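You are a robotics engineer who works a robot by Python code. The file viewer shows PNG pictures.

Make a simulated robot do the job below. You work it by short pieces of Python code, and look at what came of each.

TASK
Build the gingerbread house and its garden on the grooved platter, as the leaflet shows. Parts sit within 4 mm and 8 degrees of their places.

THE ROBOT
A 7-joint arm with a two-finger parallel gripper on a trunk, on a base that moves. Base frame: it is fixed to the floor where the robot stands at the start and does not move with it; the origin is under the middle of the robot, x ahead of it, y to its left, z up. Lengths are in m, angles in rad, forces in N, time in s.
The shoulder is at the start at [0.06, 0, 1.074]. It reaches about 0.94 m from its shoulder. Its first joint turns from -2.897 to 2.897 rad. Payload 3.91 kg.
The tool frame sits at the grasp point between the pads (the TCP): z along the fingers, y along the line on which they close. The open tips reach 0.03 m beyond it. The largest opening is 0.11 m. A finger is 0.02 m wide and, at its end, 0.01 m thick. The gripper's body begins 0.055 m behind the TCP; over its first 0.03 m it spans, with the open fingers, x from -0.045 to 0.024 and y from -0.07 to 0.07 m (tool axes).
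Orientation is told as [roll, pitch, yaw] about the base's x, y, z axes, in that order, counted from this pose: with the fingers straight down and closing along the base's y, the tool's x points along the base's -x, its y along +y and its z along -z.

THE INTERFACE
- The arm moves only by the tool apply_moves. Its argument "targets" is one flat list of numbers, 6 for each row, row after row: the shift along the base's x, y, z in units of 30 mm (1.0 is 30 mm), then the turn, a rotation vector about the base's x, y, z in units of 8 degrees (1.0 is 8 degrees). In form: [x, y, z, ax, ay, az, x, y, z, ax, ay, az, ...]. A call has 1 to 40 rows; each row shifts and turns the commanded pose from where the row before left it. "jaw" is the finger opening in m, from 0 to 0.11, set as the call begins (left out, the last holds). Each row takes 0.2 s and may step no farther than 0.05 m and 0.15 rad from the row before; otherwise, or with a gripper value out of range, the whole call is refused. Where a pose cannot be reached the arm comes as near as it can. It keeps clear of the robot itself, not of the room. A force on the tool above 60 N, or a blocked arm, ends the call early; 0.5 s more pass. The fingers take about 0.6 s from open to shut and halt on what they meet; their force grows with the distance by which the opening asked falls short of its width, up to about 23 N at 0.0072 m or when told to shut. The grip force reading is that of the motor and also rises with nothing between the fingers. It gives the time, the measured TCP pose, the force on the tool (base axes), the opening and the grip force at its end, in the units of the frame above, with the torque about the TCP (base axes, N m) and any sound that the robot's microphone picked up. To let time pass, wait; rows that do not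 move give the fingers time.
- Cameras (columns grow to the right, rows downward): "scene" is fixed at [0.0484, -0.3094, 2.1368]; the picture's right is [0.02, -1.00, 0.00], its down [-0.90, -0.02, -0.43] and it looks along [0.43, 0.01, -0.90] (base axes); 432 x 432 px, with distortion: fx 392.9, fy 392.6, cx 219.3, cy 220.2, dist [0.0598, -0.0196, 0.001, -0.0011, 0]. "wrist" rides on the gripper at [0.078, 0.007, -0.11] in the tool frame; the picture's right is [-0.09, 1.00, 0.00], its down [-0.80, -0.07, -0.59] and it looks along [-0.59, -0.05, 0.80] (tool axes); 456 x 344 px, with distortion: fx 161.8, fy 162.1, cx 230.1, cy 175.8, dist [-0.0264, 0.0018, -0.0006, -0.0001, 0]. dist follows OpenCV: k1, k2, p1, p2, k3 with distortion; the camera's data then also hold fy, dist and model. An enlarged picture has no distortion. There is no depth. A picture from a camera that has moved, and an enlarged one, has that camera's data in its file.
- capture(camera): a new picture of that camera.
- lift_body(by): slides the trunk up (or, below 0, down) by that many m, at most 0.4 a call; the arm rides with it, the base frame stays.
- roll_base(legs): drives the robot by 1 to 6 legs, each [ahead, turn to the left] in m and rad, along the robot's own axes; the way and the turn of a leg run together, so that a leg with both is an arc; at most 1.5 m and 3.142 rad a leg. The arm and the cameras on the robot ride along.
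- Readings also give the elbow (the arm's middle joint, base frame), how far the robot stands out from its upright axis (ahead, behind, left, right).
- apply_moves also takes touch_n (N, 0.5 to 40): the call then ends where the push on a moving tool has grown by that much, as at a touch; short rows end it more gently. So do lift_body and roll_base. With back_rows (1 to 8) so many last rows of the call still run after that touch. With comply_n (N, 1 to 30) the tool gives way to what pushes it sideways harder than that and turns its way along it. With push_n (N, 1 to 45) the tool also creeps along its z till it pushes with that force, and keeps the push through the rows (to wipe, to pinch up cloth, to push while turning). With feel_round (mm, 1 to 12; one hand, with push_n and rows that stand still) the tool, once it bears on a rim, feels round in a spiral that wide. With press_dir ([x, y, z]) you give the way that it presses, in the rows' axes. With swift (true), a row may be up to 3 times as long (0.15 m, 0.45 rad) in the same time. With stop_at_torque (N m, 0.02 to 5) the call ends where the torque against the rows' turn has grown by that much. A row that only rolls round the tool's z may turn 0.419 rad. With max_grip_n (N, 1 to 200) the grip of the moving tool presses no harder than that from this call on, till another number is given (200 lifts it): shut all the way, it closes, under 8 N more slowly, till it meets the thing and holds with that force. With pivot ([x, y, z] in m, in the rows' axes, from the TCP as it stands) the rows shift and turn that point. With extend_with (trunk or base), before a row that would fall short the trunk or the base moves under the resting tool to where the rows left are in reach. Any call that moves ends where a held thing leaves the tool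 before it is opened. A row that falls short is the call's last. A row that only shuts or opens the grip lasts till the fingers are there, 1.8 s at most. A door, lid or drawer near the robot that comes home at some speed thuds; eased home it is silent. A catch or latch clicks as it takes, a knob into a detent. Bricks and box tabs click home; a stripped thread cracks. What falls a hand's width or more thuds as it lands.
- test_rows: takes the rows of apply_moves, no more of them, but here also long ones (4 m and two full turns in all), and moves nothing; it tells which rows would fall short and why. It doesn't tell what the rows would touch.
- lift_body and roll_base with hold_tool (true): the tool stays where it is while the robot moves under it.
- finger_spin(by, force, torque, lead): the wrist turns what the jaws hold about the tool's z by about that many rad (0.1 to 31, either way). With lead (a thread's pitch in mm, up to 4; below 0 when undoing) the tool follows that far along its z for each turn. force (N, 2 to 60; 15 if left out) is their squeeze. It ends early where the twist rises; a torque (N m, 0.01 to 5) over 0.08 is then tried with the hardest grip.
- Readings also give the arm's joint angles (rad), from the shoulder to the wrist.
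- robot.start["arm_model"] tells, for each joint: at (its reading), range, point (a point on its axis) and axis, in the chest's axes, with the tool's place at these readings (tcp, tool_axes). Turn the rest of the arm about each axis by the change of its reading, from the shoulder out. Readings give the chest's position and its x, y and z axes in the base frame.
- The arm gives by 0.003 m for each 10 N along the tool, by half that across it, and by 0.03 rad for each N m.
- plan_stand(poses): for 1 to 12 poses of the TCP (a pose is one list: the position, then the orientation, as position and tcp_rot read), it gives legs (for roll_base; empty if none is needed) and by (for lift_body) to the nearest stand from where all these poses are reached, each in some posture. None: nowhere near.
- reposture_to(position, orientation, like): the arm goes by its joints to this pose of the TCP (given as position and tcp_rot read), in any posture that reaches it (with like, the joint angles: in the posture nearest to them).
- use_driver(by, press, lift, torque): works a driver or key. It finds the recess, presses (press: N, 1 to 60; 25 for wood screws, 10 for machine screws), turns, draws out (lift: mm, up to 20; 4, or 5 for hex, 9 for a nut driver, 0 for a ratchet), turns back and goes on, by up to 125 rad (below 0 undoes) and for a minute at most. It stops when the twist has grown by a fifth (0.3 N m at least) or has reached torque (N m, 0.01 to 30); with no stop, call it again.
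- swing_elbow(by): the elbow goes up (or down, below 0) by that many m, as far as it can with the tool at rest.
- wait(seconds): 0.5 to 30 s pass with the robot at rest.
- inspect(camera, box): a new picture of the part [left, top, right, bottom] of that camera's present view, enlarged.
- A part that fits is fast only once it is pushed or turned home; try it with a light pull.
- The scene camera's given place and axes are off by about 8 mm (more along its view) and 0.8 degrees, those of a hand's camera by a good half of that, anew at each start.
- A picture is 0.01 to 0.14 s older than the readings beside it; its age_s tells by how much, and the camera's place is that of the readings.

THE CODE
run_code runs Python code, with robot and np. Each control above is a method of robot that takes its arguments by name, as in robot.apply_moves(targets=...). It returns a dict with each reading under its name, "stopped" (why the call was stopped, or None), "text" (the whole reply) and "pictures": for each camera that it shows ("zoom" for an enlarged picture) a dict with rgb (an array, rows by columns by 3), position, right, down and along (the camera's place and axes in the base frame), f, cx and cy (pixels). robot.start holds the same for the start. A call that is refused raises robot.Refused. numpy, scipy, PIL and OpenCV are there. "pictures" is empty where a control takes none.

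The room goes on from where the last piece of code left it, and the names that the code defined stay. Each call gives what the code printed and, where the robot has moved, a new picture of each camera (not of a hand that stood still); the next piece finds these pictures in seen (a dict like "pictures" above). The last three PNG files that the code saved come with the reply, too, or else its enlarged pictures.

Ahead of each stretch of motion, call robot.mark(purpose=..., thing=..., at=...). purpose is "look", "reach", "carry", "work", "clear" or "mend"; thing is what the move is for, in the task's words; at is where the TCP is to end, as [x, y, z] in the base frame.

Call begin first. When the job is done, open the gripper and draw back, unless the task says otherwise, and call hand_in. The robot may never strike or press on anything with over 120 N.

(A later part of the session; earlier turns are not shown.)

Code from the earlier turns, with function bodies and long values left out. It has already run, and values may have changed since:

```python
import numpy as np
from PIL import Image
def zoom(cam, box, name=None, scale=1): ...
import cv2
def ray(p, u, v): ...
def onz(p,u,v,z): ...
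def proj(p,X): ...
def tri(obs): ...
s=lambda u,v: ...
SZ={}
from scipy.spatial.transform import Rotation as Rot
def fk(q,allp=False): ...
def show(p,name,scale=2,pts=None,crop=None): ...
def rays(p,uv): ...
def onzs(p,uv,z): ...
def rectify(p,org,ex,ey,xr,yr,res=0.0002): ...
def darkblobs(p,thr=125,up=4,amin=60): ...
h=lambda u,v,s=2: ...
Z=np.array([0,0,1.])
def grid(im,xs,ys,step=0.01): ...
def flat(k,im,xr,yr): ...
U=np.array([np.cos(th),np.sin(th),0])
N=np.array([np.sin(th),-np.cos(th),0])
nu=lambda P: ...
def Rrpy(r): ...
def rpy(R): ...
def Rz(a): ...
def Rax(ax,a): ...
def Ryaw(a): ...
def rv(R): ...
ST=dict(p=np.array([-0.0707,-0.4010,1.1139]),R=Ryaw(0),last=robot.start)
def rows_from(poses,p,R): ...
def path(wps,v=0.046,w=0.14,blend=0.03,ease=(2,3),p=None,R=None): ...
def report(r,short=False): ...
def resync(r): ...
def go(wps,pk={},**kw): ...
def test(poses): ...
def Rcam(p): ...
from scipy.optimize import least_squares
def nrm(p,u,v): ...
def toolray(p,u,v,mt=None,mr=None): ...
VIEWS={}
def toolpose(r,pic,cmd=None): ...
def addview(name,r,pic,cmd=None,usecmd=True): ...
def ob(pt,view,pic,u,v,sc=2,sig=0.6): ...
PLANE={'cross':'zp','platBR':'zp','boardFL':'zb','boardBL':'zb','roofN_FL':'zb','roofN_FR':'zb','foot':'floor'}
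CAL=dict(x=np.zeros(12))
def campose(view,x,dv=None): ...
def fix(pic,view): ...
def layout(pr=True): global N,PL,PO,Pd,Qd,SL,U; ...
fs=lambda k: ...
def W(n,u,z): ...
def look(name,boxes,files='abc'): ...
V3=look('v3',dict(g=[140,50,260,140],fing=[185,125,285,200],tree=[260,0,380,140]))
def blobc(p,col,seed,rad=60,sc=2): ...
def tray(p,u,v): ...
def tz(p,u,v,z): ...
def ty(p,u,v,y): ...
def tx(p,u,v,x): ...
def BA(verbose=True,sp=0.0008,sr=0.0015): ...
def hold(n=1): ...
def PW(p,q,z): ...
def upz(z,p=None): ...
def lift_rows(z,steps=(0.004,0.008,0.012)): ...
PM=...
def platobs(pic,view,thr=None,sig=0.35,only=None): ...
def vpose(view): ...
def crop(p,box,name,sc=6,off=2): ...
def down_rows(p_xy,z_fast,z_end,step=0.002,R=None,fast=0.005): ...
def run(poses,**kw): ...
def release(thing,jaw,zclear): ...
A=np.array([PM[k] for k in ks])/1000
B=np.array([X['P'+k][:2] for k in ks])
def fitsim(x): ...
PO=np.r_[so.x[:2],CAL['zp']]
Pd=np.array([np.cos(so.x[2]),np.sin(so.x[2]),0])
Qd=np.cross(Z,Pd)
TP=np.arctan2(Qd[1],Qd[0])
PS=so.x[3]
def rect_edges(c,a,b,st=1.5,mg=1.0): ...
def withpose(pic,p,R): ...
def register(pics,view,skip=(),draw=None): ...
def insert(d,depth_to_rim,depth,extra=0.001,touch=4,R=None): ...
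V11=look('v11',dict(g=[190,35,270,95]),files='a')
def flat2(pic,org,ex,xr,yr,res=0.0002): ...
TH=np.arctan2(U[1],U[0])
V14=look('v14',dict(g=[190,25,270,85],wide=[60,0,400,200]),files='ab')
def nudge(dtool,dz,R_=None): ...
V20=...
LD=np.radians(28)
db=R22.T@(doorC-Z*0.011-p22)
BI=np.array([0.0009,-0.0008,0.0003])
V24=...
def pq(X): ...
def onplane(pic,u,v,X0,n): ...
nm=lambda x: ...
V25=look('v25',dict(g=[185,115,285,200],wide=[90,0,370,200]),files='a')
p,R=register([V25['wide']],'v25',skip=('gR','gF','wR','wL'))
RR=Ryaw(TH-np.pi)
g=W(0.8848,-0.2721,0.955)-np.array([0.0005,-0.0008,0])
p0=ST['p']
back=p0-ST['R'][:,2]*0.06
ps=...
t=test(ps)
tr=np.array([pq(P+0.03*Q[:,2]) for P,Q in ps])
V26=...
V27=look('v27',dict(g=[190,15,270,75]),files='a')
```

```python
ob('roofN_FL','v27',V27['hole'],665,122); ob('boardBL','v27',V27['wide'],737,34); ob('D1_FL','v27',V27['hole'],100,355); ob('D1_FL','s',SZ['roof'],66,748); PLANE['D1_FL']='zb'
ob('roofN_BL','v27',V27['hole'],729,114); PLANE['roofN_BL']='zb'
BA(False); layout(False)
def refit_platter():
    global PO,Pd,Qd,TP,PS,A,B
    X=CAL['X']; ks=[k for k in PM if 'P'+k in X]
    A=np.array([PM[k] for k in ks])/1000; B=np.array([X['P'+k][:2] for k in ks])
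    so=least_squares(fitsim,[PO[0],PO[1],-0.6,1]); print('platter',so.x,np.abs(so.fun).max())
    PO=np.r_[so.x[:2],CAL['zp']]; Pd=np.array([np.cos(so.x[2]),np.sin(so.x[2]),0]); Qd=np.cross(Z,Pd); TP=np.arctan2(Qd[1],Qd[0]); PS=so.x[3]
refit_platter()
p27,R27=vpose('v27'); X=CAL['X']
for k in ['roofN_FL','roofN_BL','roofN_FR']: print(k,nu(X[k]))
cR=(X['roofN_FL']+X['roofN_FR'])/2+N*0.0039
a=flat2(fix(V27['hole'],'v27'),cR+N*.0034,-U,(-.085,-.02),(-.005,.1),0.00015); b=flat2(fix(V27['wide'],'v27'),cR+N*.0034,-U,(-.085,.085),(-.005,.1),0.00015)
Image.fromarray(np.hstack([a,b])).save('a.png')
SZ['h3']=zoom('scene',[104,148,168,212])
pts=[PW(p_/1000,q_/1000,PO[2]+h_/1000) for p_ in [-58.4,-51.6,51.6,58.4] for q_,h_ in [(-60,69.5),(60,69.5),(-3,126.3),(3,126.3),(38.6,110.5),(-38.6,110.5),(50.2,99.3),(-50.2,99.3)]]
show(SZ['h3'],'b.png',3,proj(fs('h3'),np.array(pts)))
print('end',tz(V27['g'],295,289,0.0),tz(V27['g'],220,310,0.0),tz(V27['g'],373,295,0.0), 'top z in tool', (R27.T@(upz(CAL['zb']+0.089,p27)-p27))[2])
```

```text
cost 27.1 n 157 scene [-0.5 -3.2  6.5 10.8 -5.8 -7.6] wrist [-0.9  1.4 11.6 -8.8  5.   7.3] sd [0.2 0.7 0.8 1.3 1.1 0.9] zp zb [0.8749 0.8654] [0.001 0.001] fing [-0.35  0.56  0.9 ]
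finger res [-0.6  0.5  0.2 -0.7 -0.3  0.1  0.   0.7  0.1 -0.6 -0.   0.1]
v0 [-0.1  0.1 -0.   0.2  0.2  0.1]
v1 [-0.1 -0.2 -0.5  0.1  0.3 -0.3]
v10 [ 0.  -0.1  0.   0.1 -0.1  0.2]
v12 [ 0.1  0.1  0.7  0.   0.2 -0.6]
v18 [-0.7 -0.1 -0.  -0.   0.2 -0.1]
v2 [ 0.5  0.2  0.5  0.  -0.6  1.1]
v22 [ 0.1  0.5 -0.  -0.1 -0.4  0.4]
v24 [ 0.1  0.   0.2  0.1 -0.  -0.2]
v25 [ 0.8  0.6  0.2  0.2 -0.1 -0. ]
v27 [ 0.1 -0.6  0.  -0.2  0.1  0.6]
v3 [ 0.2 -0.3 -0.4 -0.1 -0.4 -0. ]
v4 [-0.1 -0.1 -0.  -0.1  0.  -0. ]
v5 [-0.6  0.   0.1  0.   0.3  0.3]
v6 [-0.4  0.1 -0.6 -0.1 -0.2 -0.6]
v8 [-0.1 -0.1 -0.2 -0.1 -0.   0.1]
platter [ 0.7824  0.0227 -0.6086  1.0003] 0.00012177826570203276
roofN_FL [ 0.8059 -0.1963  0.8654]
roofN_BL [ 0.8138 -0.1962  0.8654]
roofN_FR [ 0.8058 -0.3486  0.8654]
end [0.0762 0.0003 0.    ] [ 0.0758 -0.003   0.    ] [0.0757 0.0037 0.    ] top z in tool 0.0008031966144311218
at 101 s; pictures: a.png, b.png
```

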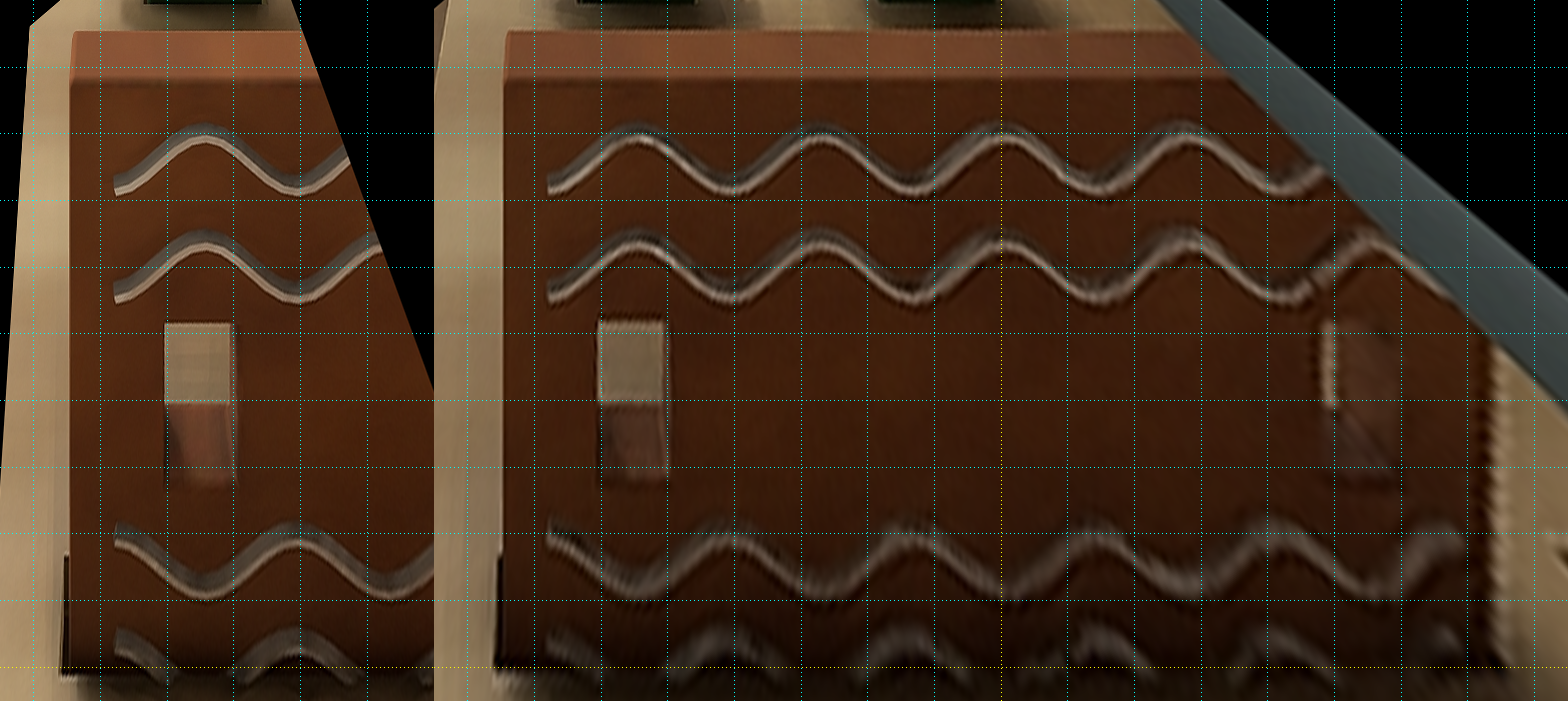

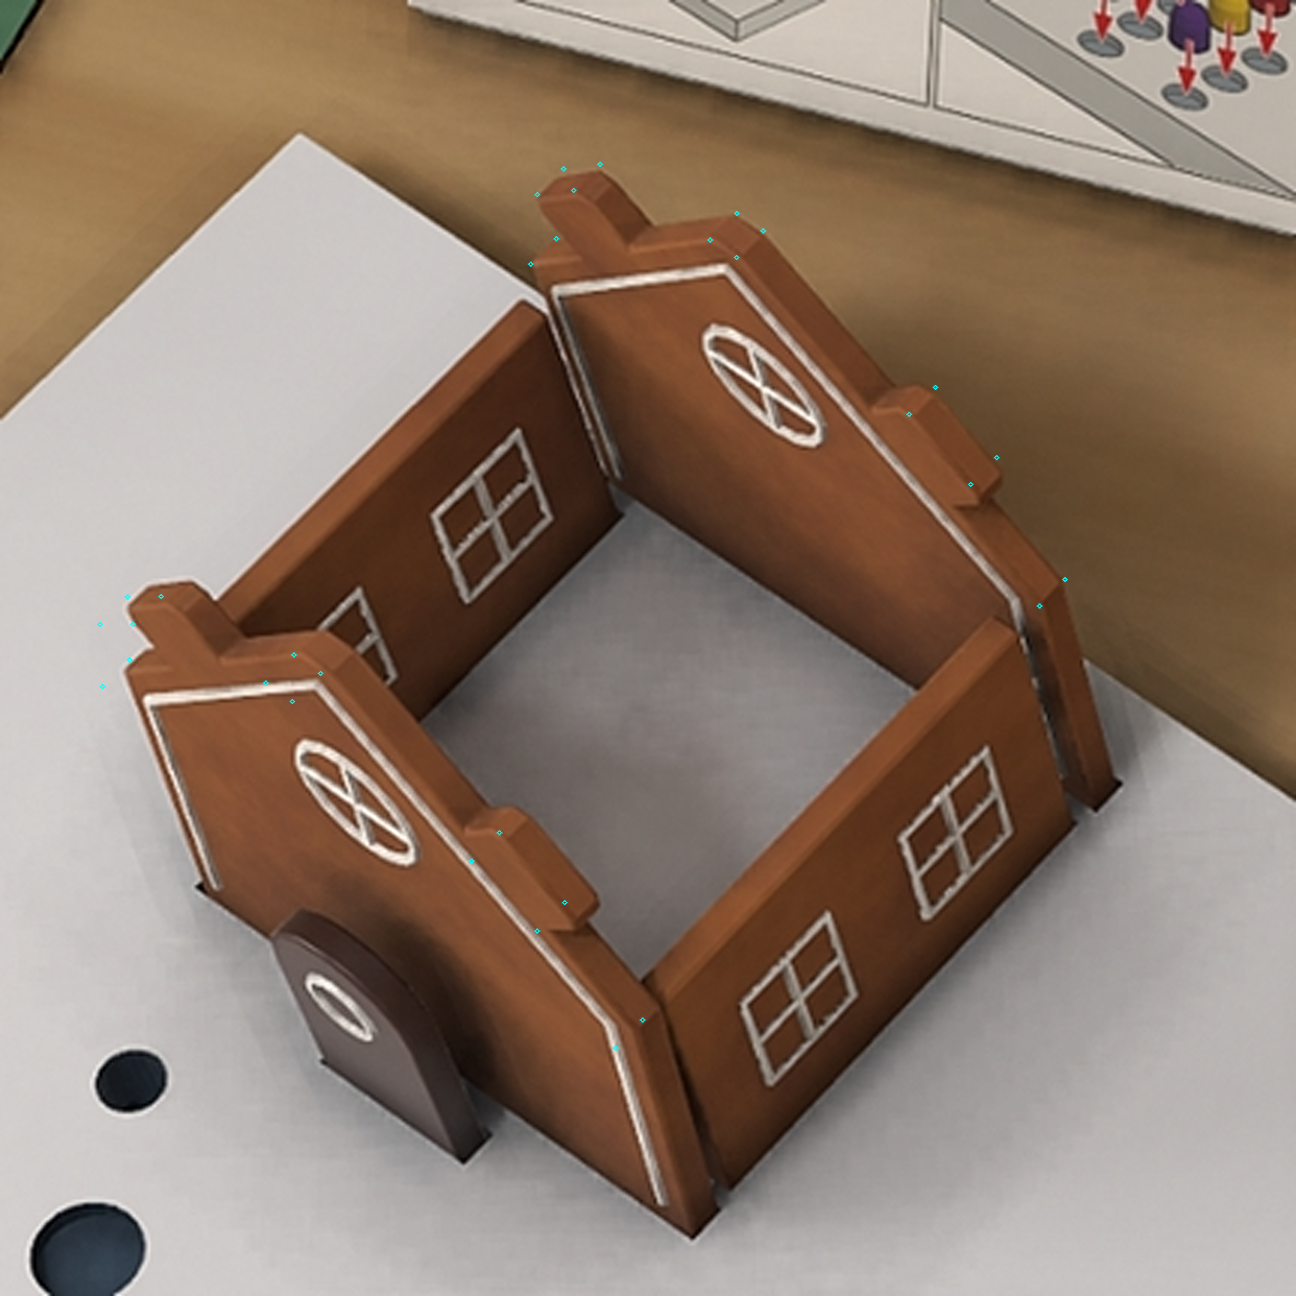

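```python
q=fs('h3')
for nm_,uv in [('front',(355,803)),('rear',(762,385))]: print(nm_,pq(onz(q,*h(*uv,3),PO[2]+.0835)))
for nm_,uv in [('front icing apex',(319,685)),('rear icing apex',(726,269))]: print(nm_,pq(onz(q,*h(*uv,3),PO[2]+.1197)))
for v,D,uv in [('v14',V14,(312,521)),('v20',V20,(613,495))]:
    print(v,pq(onz(withpose(D['wide'],*VIEWS[v]['reg']),*h(*uv),PO[2]+.0835)))
p,R=register([V24['wide']],'v24',skip=('gR','gF','wR','wL'))
print('v24',pq(onz(withpose(V24['wide'],p,R),*h(463,662),PO[2]+.0835)))
p,R=register([V11['wide'],V11['g']],'v11')
Image.fromarray(flat2(withpose(V11['rear'],p,R),PW(0.055-0.0034,0,PO[2]),-Qd,(-.07,.07),(.06,.135),0.0001)).save('a.png')
show(V25['wide2'],'b.png'); show(V25['full'],'c.png',3)
```

```text
front [-53.63   0.32  83.5 ]
rear [51.54  1.28 83.5 ]
front icing apex [-51.37  -0.48 119.7 ]
rear icing apex [ 51.4    0.74 119.7 ]
v14 [-51.56   0.47  83.5 ]
v20 [-51.84  -0.92  83.5 ]
reg n 181 med res mm 0.046 dx [ 0.1  -0.01  0.16  0.25 -0.3  -0.61 -0.08] | actual-cmd [ 0.87 -0.59 -1.65] [ 0.8  0.2 -0.1]
v24 [-73.16   0.36  83.5 ]
reg n 703 med res mm 0.104 dx [ 1.08  0.52  0.74  0.11  0.18  0.26 -0.18] | actual-cmd [ 1.1  -0.81  0.68] [2.6 0.1 0.1]
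at 101 s; pictures: a.png, b.png, c.png
```

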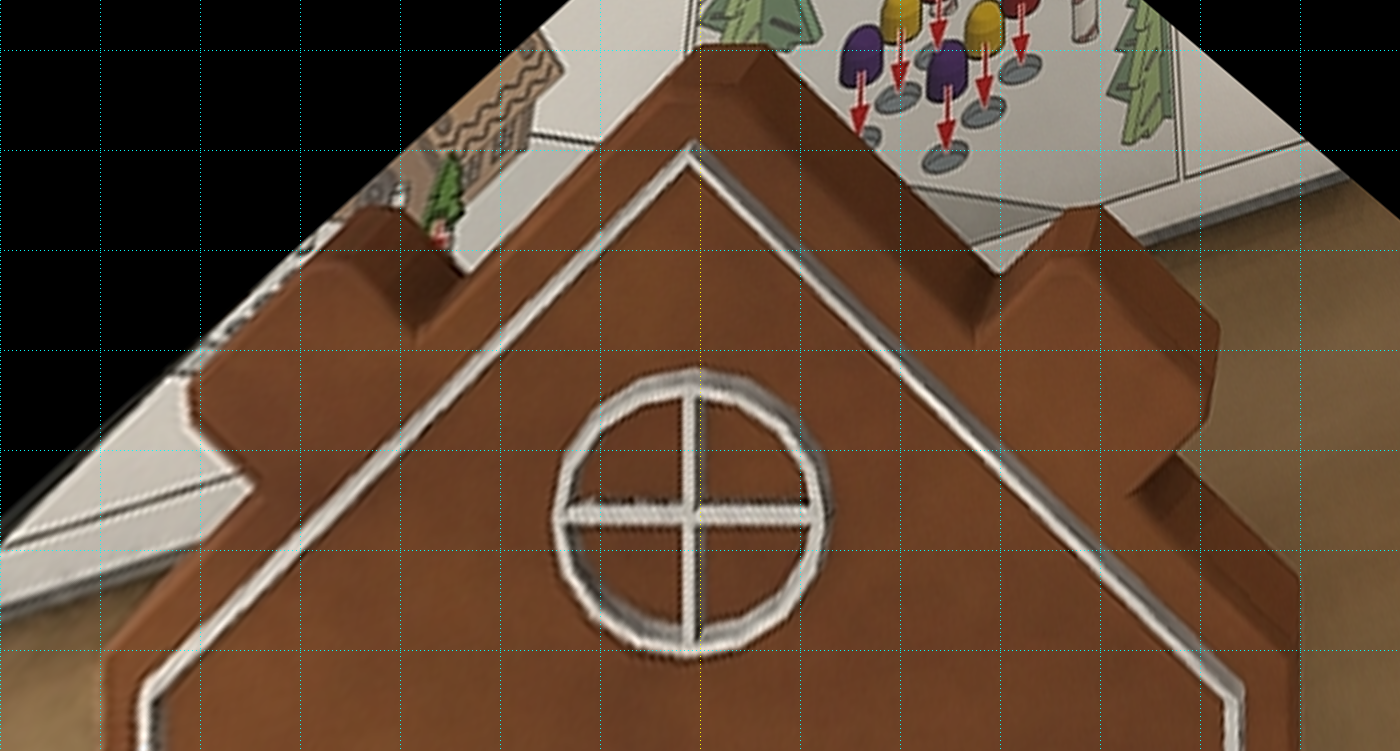

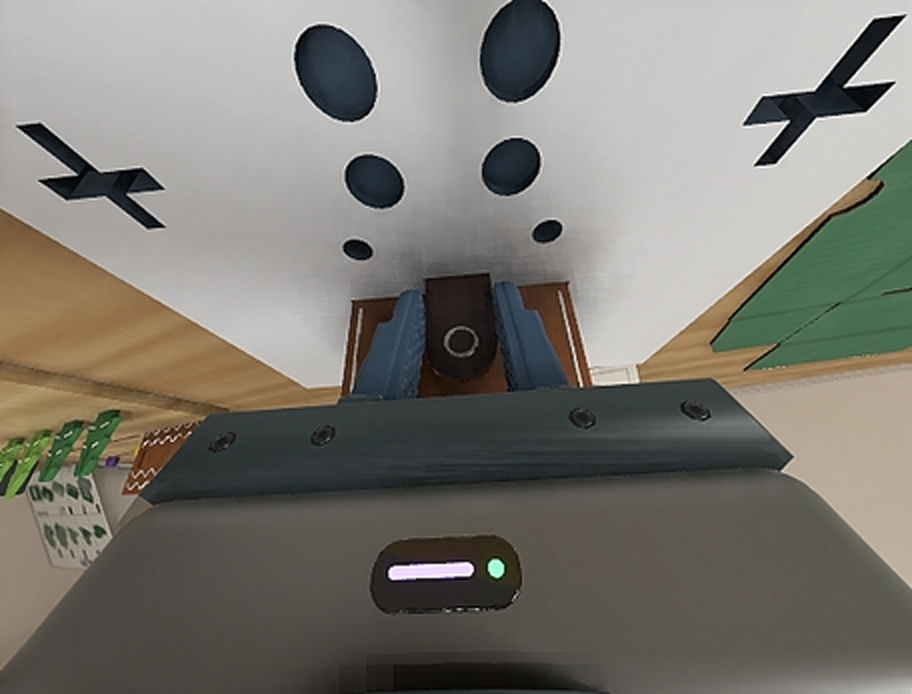

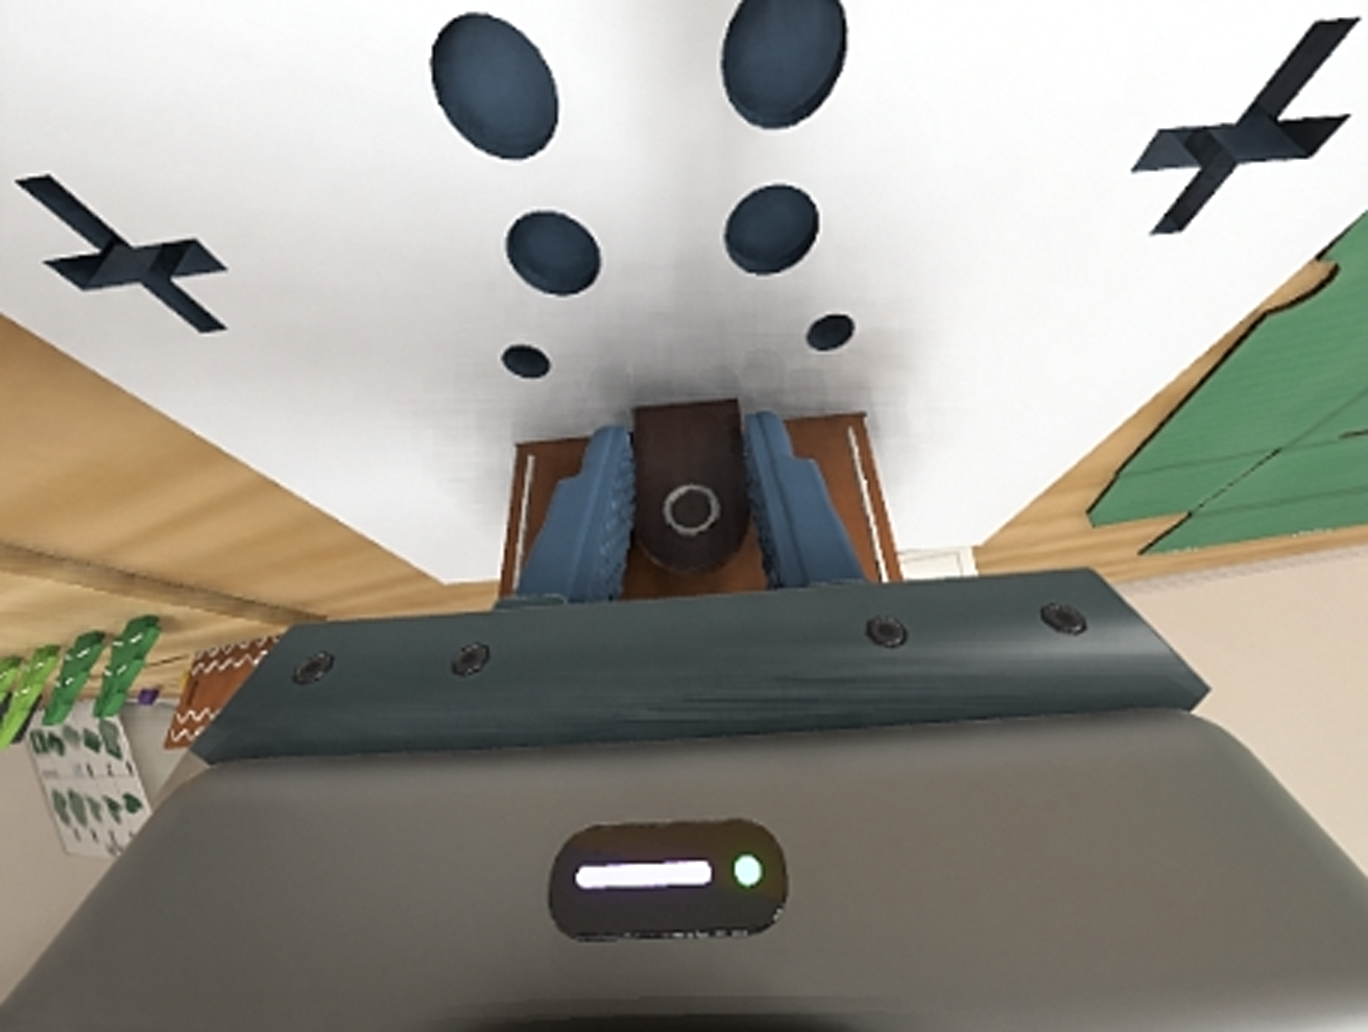

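```python
from scipy.spatial import cKDTree
from matplotlib.path import Path as MPath
```

```text
Traceback (most recent call last):
  File "code62", line 3, in <module>
    from matplotlib.path import Path as MPath
ModuleNotFoundError: No module named 'matplotlib'
at 101 s; pictures: none, as the robot has not moved
```

```python
def poly_pts(poly,t,st=2.5):
    poly=np.array(poly,np.float32); lo,hi=poly.min(0),poly.max(0); out=[]
    for a,b in zip(poly,np.roll(poly,-1,0)):
        for s_ in np.linspace(0,1,max(2,int(np.linalg.norm(b-a)/st*1.5)+1)):
            for y in np.linspace(-t/2,t/2,max(3,int(t/st)+1)): out.append((*(a+(b-a)*s_),y))
    for x in np.arange(lo[0],hi[0],st):
        for z in np.arange(lo[1],hi[1],st):
            if cv2.pointPolygonTest(poly,(float(x),float(z)),False)>0: out+=[(x,z,-t/2),(x,z,t/2)]
    return np.array(out)/1000
def place(pts,org,ex,ez,ey): return org+pts[:,:1]*ex+pts[:,1:2]*ez+pts[:,2:3]*ey
def sym(half): return half+[(-x,z) for x,z in half[::-1]]
GAB=sym([(60,0),(60,69.2),(43.8,85.7),(51,93),(51,97.2),(39.5,109),(35.5,108.8),(28.5,100.5),(3,126.3)])
ROOF=poly_pts([(-74.7,-49.5),(74.7,-49.5),(74.7,49.5),(-74.7,49.5)],6.8)
TREEL=sym([(18,0),(18,12),(31,12),(19,34),(24,34),(12,58),(15,58),(0.5,88)]); TREED=sym([(18,0),(18,12),(31,12),(19,34),(24,34),(12,58),(15,58),(6,76)])
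def cyl(c,r,hh,ax=Z,st=0.002):
    e1=np.cross(ax,[0.3,0.5,0.1]); e1/=np.linalg.norm(e1); e2=np.cross(ax,e1)
    return np.array([c+ax*z+rr*(np.cos(a)*e1+np.sin(a)*e2) for z in np.linspace(0,hh,int(hh/st)+2) for rr in ([r] if 0<z<hh else [r,r/2,0]) for a in np.linspace(0,2*np.pi,max(8,int(2*np.pi*r/st)),endpoint=False)])
zb,zp=CAL['zb'],CAL['zp']
WORLD={}
WORLD['gR']=place(poly_pts(GAB,6.8),PW(.055,0,zp),Qd,Z,Pd)
WORLD['gF']=place(poly_pts(GAB,6.8),PW(-.0545,0,zp),Qd,Z+Pd*0.06,Pd)
for k,sg in [('wL',1),('wR',-1)]: WORLD[k]=place(poly_pts([(-47,0),(47,0),(47,68),(-47,68)],6.8),PW(0,sg*.0555,zp),Pd,Z,Qd)
WORLD['door']=place(poly_pts(sym([(17,0),(17,42),(12,53),(3,58)]),6.8),PW(-.068,0,zp),Qd,Z,Pd)
WORLD['roofN']=place(ROOF,W(0.8098,-0.2724,zb+.0394),U,Z,N)
for k,u_,sh in [('D1',-0.232,TREED),('D2',-0.327,TREED),('L1',-0.422,TREEL),('L2',-0.517,TREEL)]: WORLD[k]=place(poly_pts(sh,6.8),W(0.7248,u_,zb),U,Z,N)
for k in ['post1','post2']: WORLD[k]=cyl(upz(zb,CAL['X'][k+'top']),0.006,0.0695)
def gum_at(im,uv): return upz(zb,onz(fs(im),*h(*uv),zb+0.007))
GUM={'red1':upz(zb,CAL['X']['red1']),'yel1':upz(zb,CAL['X']['yel1']),'red2':gum_at('post',(399,408)),'pur1':gum_at('post',(646,348)),'pur2':gum_at('wall',(633,304)),'yel2':upz(zb,onz(fix(V3['g'],'v3'),*h(445,307),zb+.007))}
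for k,c in GUM.items(): WORLD[k]=cyl(c,0.0092,0.018); print(k,nu(c))
WORLD['leaf']=np.array([W(0.93+(z-.845)*0.5,u_,z) for z in np.arange(.845,1.14,.005) for u_ in np.arange(-0.07,0.36,.005)])
def boxpts(x,y,z,st=0.003):
    g=[np.linspace(a,b,int((b-a)/st)+2) for a,b in (x,y,z)]; G=np.stack(np.meshgrid(*g,indexing='ij'),-1)
    m=np.zeros(G.shape[:3],bool); m[0]=m[-1]=True; m[:,0]=m[:,-1]=True; m[:,:,0]=m[:,:,-1]=True; return G[m]
def gripper(w):
    f=np.vstack([boxpts((-.01,.01),(w/2,w/2+.011),(.005,.03),.002),boxpts((-.0105,.0105),(w/2,w/2+.018),(-.055,.005),.003)]); f2=f*[1,-1,1]
    body=np.vstack([boxpts((-.045,.024),(-.07,.07),(-.085,-.055),.004),boxpts((-.048,.045),(-.07,.07),(-.13,-.085),.006),cyl(np.array([0,0,-.265]),.06,.135,st=.008)])
    cam=np.vstack([boxpts((.06,.108),(-.014,.028),(-.145,-.094),.005),boxpts((.04,.08),(-.005,.02),(-.14,-.11),.005)])
    return {'fing':np.vstack([f,f2]),'body':body,'cam':cam}
def floorz(Pw):
    n,u=Pw@N,Pw@U; p_,q_=(Pw-PO)@Pd,(Pw-PO)@Qd
    z=np.where(n>0.47,0.845,0.0); z=np.where((n>.513)&(n<.935)&(u>-.695)&(u<-.17),CAL['zb'],z)
    return np.where((p_>-.205)&(p_<.08)&(abs(q_)<.166),CAL['zp'],z)
def clearance(poses,w,held=None,skip=(),sub=3,start=None,thr=0.012):
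    ks=[k for k in WORLD if k not in skip]; lab=np.concatenate([[i]*len(WORLD[k]) for i,k in enumerate(ks)]); tree=cKDTree(np.vstack([WORLD[k] for k in ks]))
    G=gripper(w)
    if held is not None: G['held']=held
    L=[(ST['p'],ST['R']) if start is None else start]+list(poses); best={}
    for i,((a,Ra),(b,Rb)) in enumerate(zip(L[:-1],L[1:])):
        for t in np.arange(1,sub+1)/sub:
            P=a+(b-a)*t; R=Rot.from_rotvec(t*rv(Rb@Ra.T)).as_matrix()@Ra
            for g,pts in G.items():
                Pw=P+pts@R.T; d,j=tree.query(Pw,distance_upper_bound=0.03); m=np.argmin(d)
                if np.isfinite(d[m]):
                    key=(g,ks[lab[j[m]]])
                    if key not in best or d[m]<best[key][0]: best[key]=(d[m],i)
                fz=(Pw[:,2]-floorz(Pw)).min(); key=(g,'floor')
                if key not in best or fz<best[key][0]: best[key]=(fz,i)
    print('rows',len(poses),'| clearance mm (row):',', '.join('%s-%s %.1f (%d)'%(*k,v[0]*1000,v[1]) for k,v in sorted(best.items(),key=lambda kv:kv[1][0]) if v[0]<thr+0.01))
    return best
# left roof
bL=(Qd-Z)/2**.5; cL=(Qd+Z)/2**.5
RL=np.stack([-Pd,cL,bL],1); print(np.linalg.det(RL))
fh=np.array([0.0563,-0.0031,0.0504])   # front hole, lower face, in the tool
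tabL=lambda P0:PW(P0,0.0361,zp+0.0931)
def roofpose(a_off,c_front,tau,b_off=0.0):
    R=Rax(np.cross(Pd,cL),tau)@RL
    return tabL(-0.055+a_off)+cL*c_front+bL*b_off-R@fh-BI,R
BI=np.array([0.0009,-0.0008,0.0])
hv=roofpose(0.0065,0.018,0.085)
print('rear hole c',(hv[0]+BI+hv[1]@(fh-[0.11,0,0])-tabL(.055))@cL)
held=place(ROOF,np.array([0.0013,0.0003,0.0504]),np.eye(3)[0],np.eye(3)[2],np.eye(3)[1])
l=lift_rows(0)
ps=l+path([(W(0.875,-0.24,1.075),RR),(hv[0]+cL*0.03-bL*0.125,Rax(Pd,-0.12)@hv[1]),(hv[0]+cL*0.025-bL*0.01,hv[1]),hv],p=l[-1][0],R=l[-1][1],ease=(1,5),blend=0.015,v=0.04)
t=test(ps); _=clearance(ps[3:],0.0065,held,start=ps[2])
```

```text
red1 [ 0.6329 -0.3966  0.8654]
yel1 [ 0.5974 -0.4184  0.8654]
red2 [ 0.606  -0.5931  0.8654]
pur1 [ 0.6425 -0.6553  0.8654]
pur2 [ 0.8903 -0.6724  0.8654]
yel2 [ 0.8549 -0.465   0.8654]
0.9999999999999998
rear hole c 0.027338745108265866
every row is in reach
rows 21 | clearance mm (row): held-gF 4.4 (20), held-floor 19.7 (0)
at 101 s; pictures: scene, wrist
```

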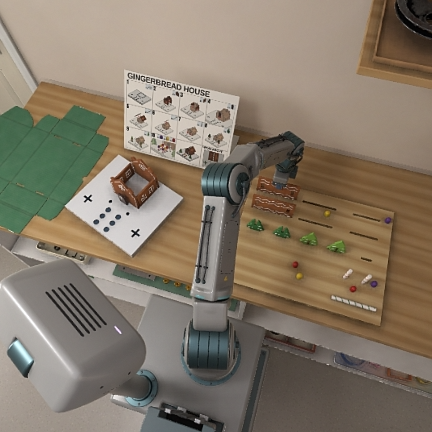

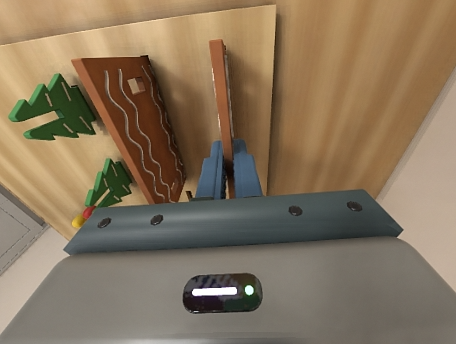

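```python
robot.mark(purpose='carry',thing='roof panel',at=list(roofpose(0,0,0)[0]))
r=run(ps)
V28=look('v28',dict(g=[170,25,290,115],wide=[20,0,330,200]),files='a')
p,R=register([V28['wide']],'v28',draw='b.png',skip=('gR','gF','wR','wL','door'))
def abc(X,side=1):
    d=X-PW(0,side*0.0361,zp+0.0931); return np.round([d@Pd*1000,d@(side*Qd-Z)/2**.5*1000,d@(side*Qd+Z)/2**.5*1000],1)
print('front hole',abc(p+R@fh),'rear hole',abc(p+R@(fh-[.11,0,0])))
SZ['h4']=zoom('scene',[92,136,164,208],'c.png',2)
```

```text
t 106.1 stop: None | pos [0.7983 0.036  1.0215] err mm [ 0.1  1.3 -0.4] rot err mrad [-2.  1. -4.] F [0.2, -0.5, -1.1] T [0.0, 0.0, 0.02] w 0.0065 22.4
    joint angles: [-0.394, 0.798, 0.326, 1.655, 1.25, 0.236, -0.353] | joints allow a turn about the tool's z of: [3.491, -4.887] | chest position: [0.1421, -0.2629, 1.1589]
read [ 0.1  1.3 -0.4] [-2.2  1.4 -3.7]
fk [-1.  -0.6 -2.1] [-3.5  3.9 -2.9]
cam [ 0.1 -0.2 -0.1] [-3.   2.6 -4.5]
cmd [0. 0. 0.] [0. 0. 0.]
reg n 53 med res mm 0.047 dx [ 0.98 -1.55  0.21 -0.17 -0.12 -1.44 -0.11] | actual-cmd [ 0.73 -1.37 -0.66] [-3.   2.5 -5.2]
front hole [-48.2   0.2  17.1] rear hole [61.5 -0.1 26.1]
at 106 s; pictures: scene, wrist, a.png, b.png, c.png
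```

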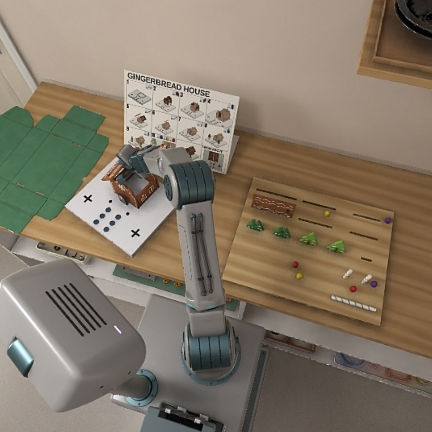

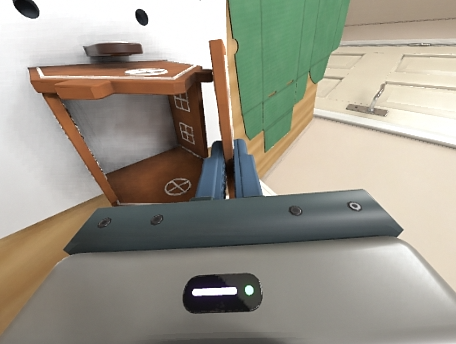

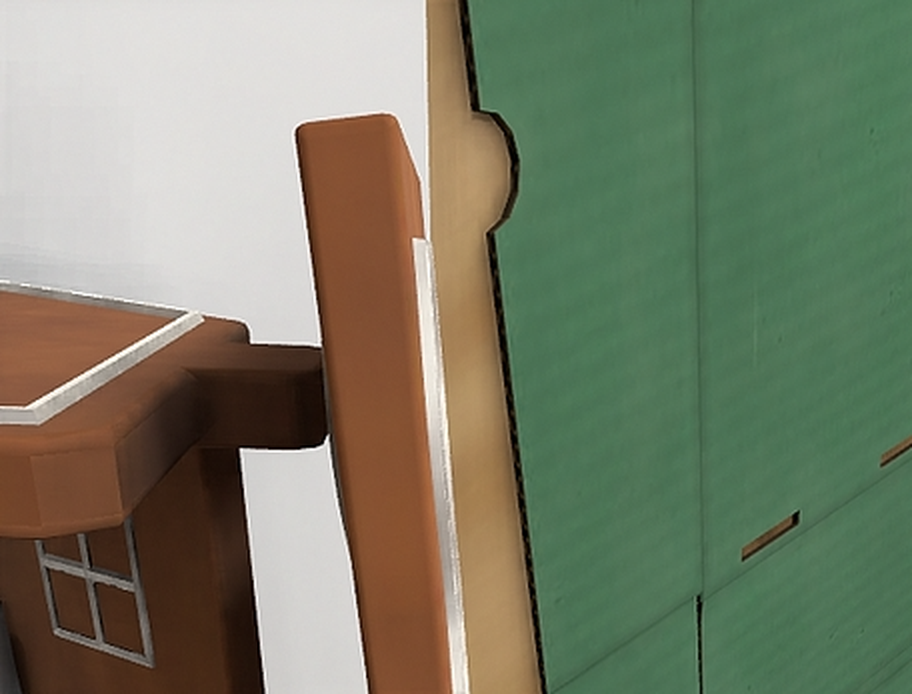

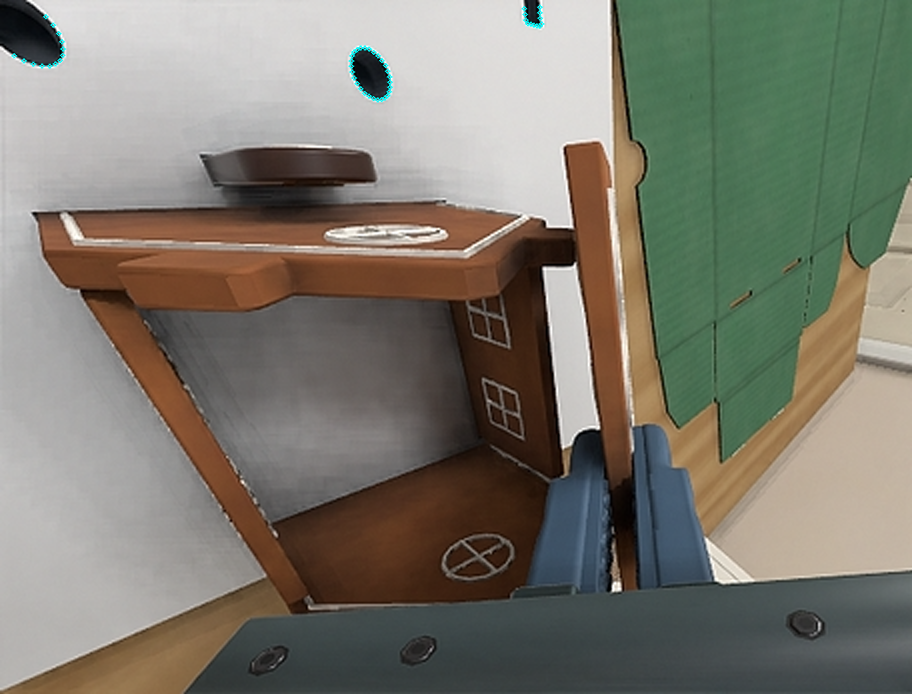

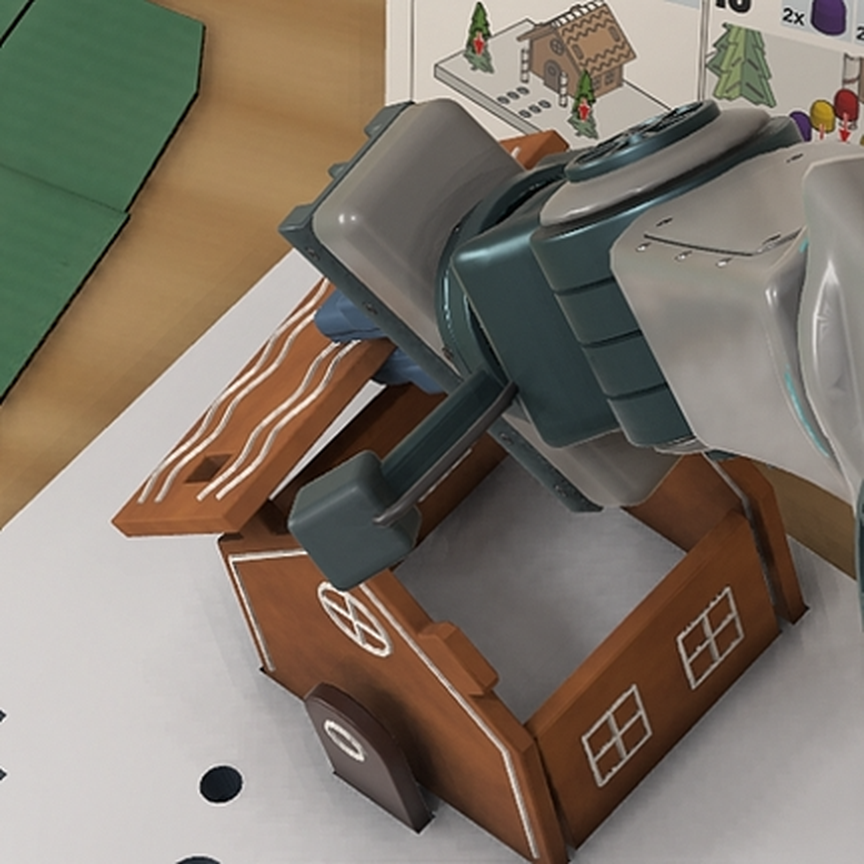

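```python
for uv,z in [((320,447),.0405),((318,348),.0605),((205,446),.0395),((245,345),.0615)]:
    X_=tz(V28['g'],*uv,z); print(X_,abc(p+R@X_))
print('panel end',tz(V28['g'],345,116,.001), tz(V28['g'],420,185,.100))
q=fs('h4'); 
print('corners from scene',[abc(onplane(q,*uv,p+R@np.array([0,.0037,0]),R[:,1])) for uv in [(111,521),(231,531),(208,468)]])
```

```text
[ 0.0538 -0.0084  0.0405] [-45.2  -9.7  12.1]
[ 0.0612 -0.0091  0.0605] [-52.5  10.3  10.7]
[ 0.055  -0.02    0.0395] [-45.6 -10.7   0.4]
[ 0.0622 -0.0174  0.0615] [-52.8  11.3   2.4]
panel end [0.0764 0.0002 0.001 ] [0.0757 0.0034 0.1   ]
corners from scene [array([-69.3,  46.5,  22.1]), array([-75.6, -69.7,  22. ]), array([-50. ,  -1.9,  23.8])]
at 106 s; pictures: none, as the robot has not moved
```

```python
ps=[roofpose(0.0059,c,0.085) for c in [0.0165,0.0145,0.0125,0.0102,0.008]]+[roofpose(a,0.008,0.085) for a in [0.004,0.002,0.0005,-0.0004]]
r=run(ps,touch_n=2.5)
V29=look('v29',dict(g=[170,25,290,115],wide=[20,0,330,200]),files='a')
p,R=register([V29['wide']],'v29',draw='b.png',skip=('gR','gF','wR','wL','door'))
print('front hole',abc(p+R@fh),'rear hole',abc(p+R@(fh-[.11,0,0])))
SZ['h5']=zoom('scene',[92,136,164,208],'c.png',2)
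```

```text
t 107.8 stop: stopped in row 6: the force on the tool changed by as much as was asked; the commanded pose now lies on the row's line, as far along as the tool got | pos [0.7976 0.0312 1.0184] err mm [ 2.  -0.8  0.2] rot err mrad [-2.  5. -3.] F [0.1, 0.4, -1.0] T [-0.03, 0.04, 0.03] w 0.0065 23.0
read [ 2.  -0.8  0.2] [-2.3  5.  -2.9]
fk [ 0.5 -1.2 -1.3] [-1.8  4.4 -3.6]
cam [ 0.  -0.9 -0.6] [-2.7  2.9 -5. ]
cmd [0. 0. 0.] [0. 0. 0.]
reg n 55 med res mm 0.057 dx [ 0.35 -1.24 -0.2  -0.38 -0.09 -0.88 -0.14] | actual-cmd [ 1.18 -2.2  -0.73] [-2.7  4.  -4.7]
front hole [-48.   -0.1  11.6] rear hole [61.6 -0.3 20.4]
at 108 s; pictures: scene, wrist, a.png, b.png, c.png
```

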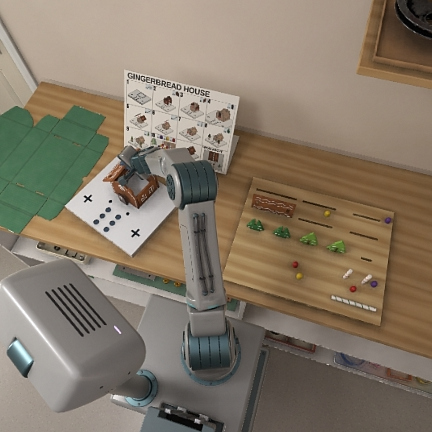

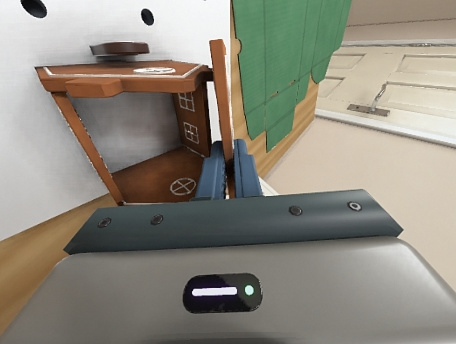

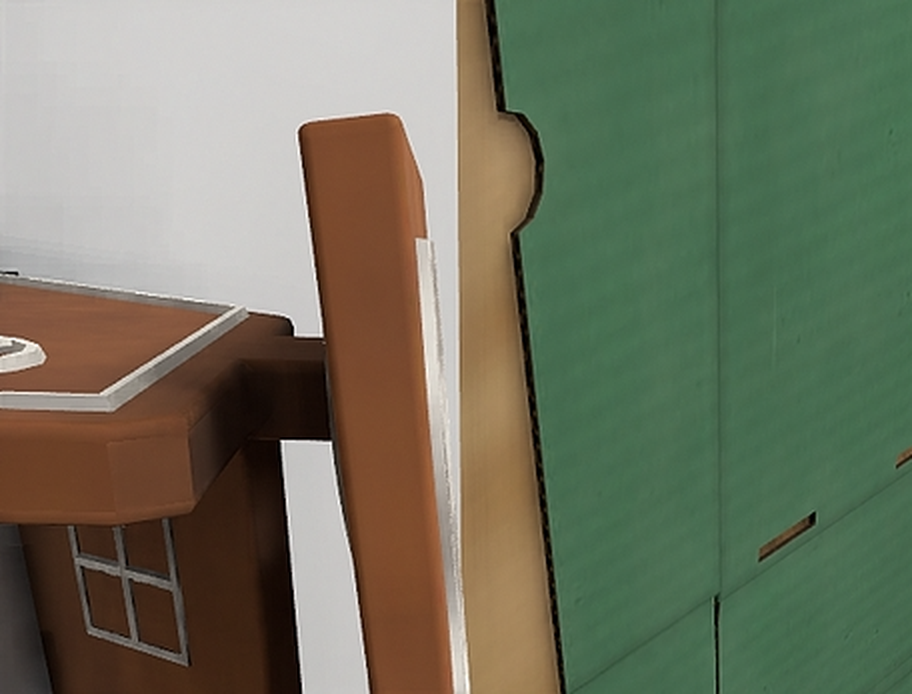

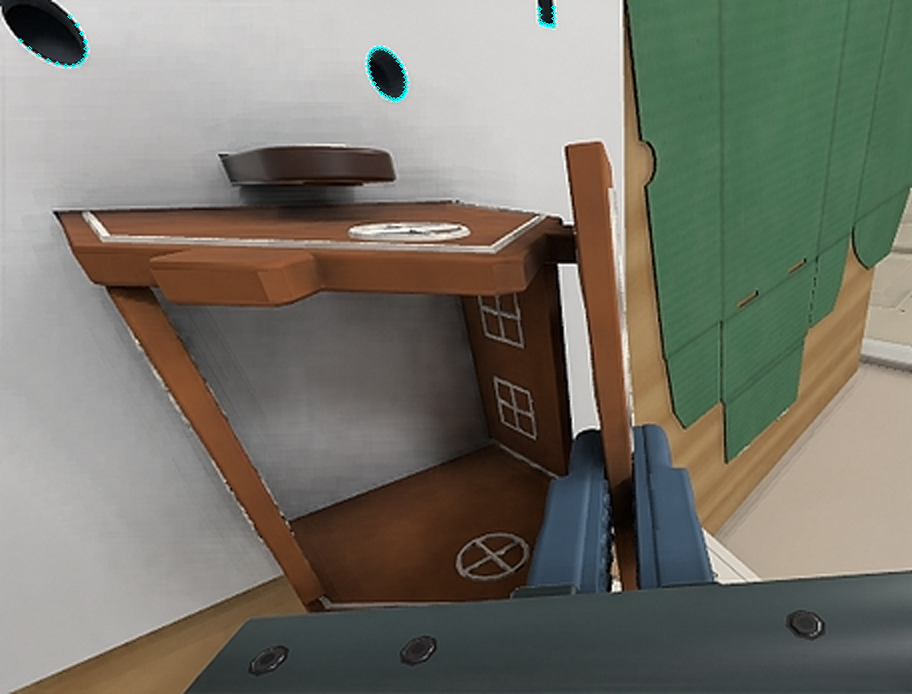

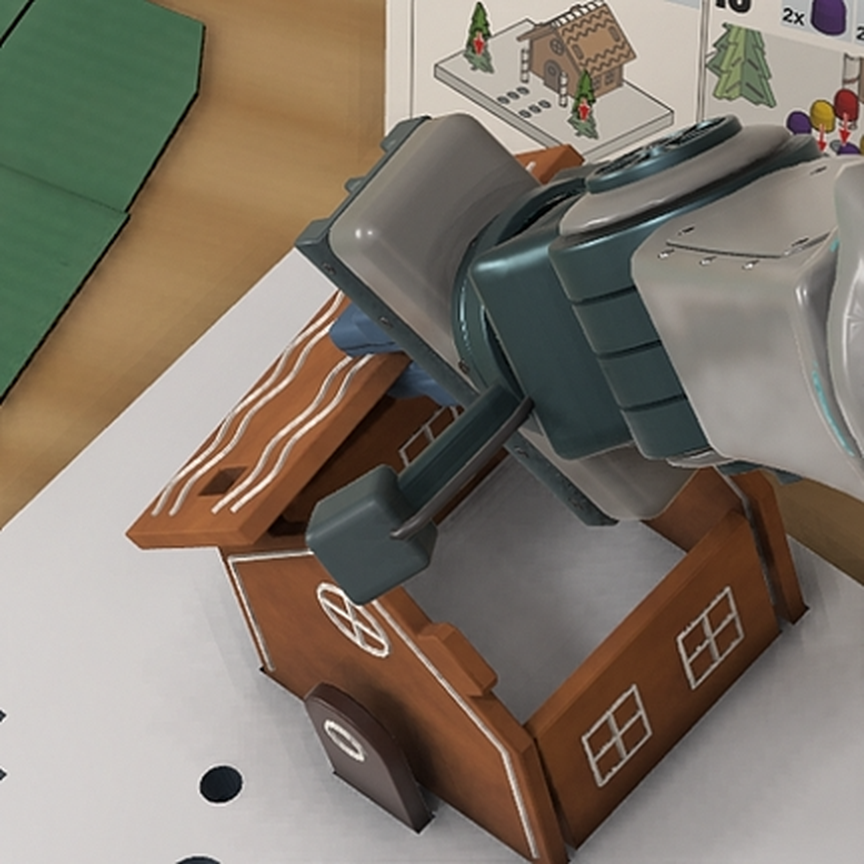

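```python
for uv,z in [((325,440),.0405),((320,338),.0605)]:
    X_=tz(V29['g'],*uv,z); print(X_,abc(p+R@X_))
print('panel end',tz(V29['g'],348,116,.001), tz(V29['g'],423,185,.100))
q=fs('h5'); crop(SZ['h5'],(110,420,350,600),'a.png',9)
X0=p+R@np.array([0.0013,.0037,0.0504])
im=grid(*rectify(q,X0,R[:,0],-R[:,2],(0.03,0.09),(-0.06,0.06),0.00015)); Image.fromarray((255*(im/255.)**0.7).astype(np.uint8)).save('b.png')
# the twin panel's hole, seen from both sides
a=flat2(fix(V27['hole'],'v27'),cR+N*.0034,-U,(-.08,-.04),(.02,.06),0.00008); b=flat2(fs('roof'),cR-N*.0034,-U,(-.08,-.04),(.02,.06),0.00008); c=flat2(fs('roof'),cR-N*.0034,-U,(.04,.08),(.02,.06),0.00008)
Image.fromarray((255*(np.hstack([a,b,c])/255.)**0.7).astype(np.uint8)).save('c.png')
```

```text
[ 0.0543 -0.0078  0.0405] [-45.7 -10.    7. ]
[ 0.0621 -0.0088  0.0605] [-53.3  10.    5.4]
panel end [0.0764 0.0003 0.001 ] [0.0756 0.0037 0.1   ]
at 108 s; pictures: a.png, b.png, c.png
```

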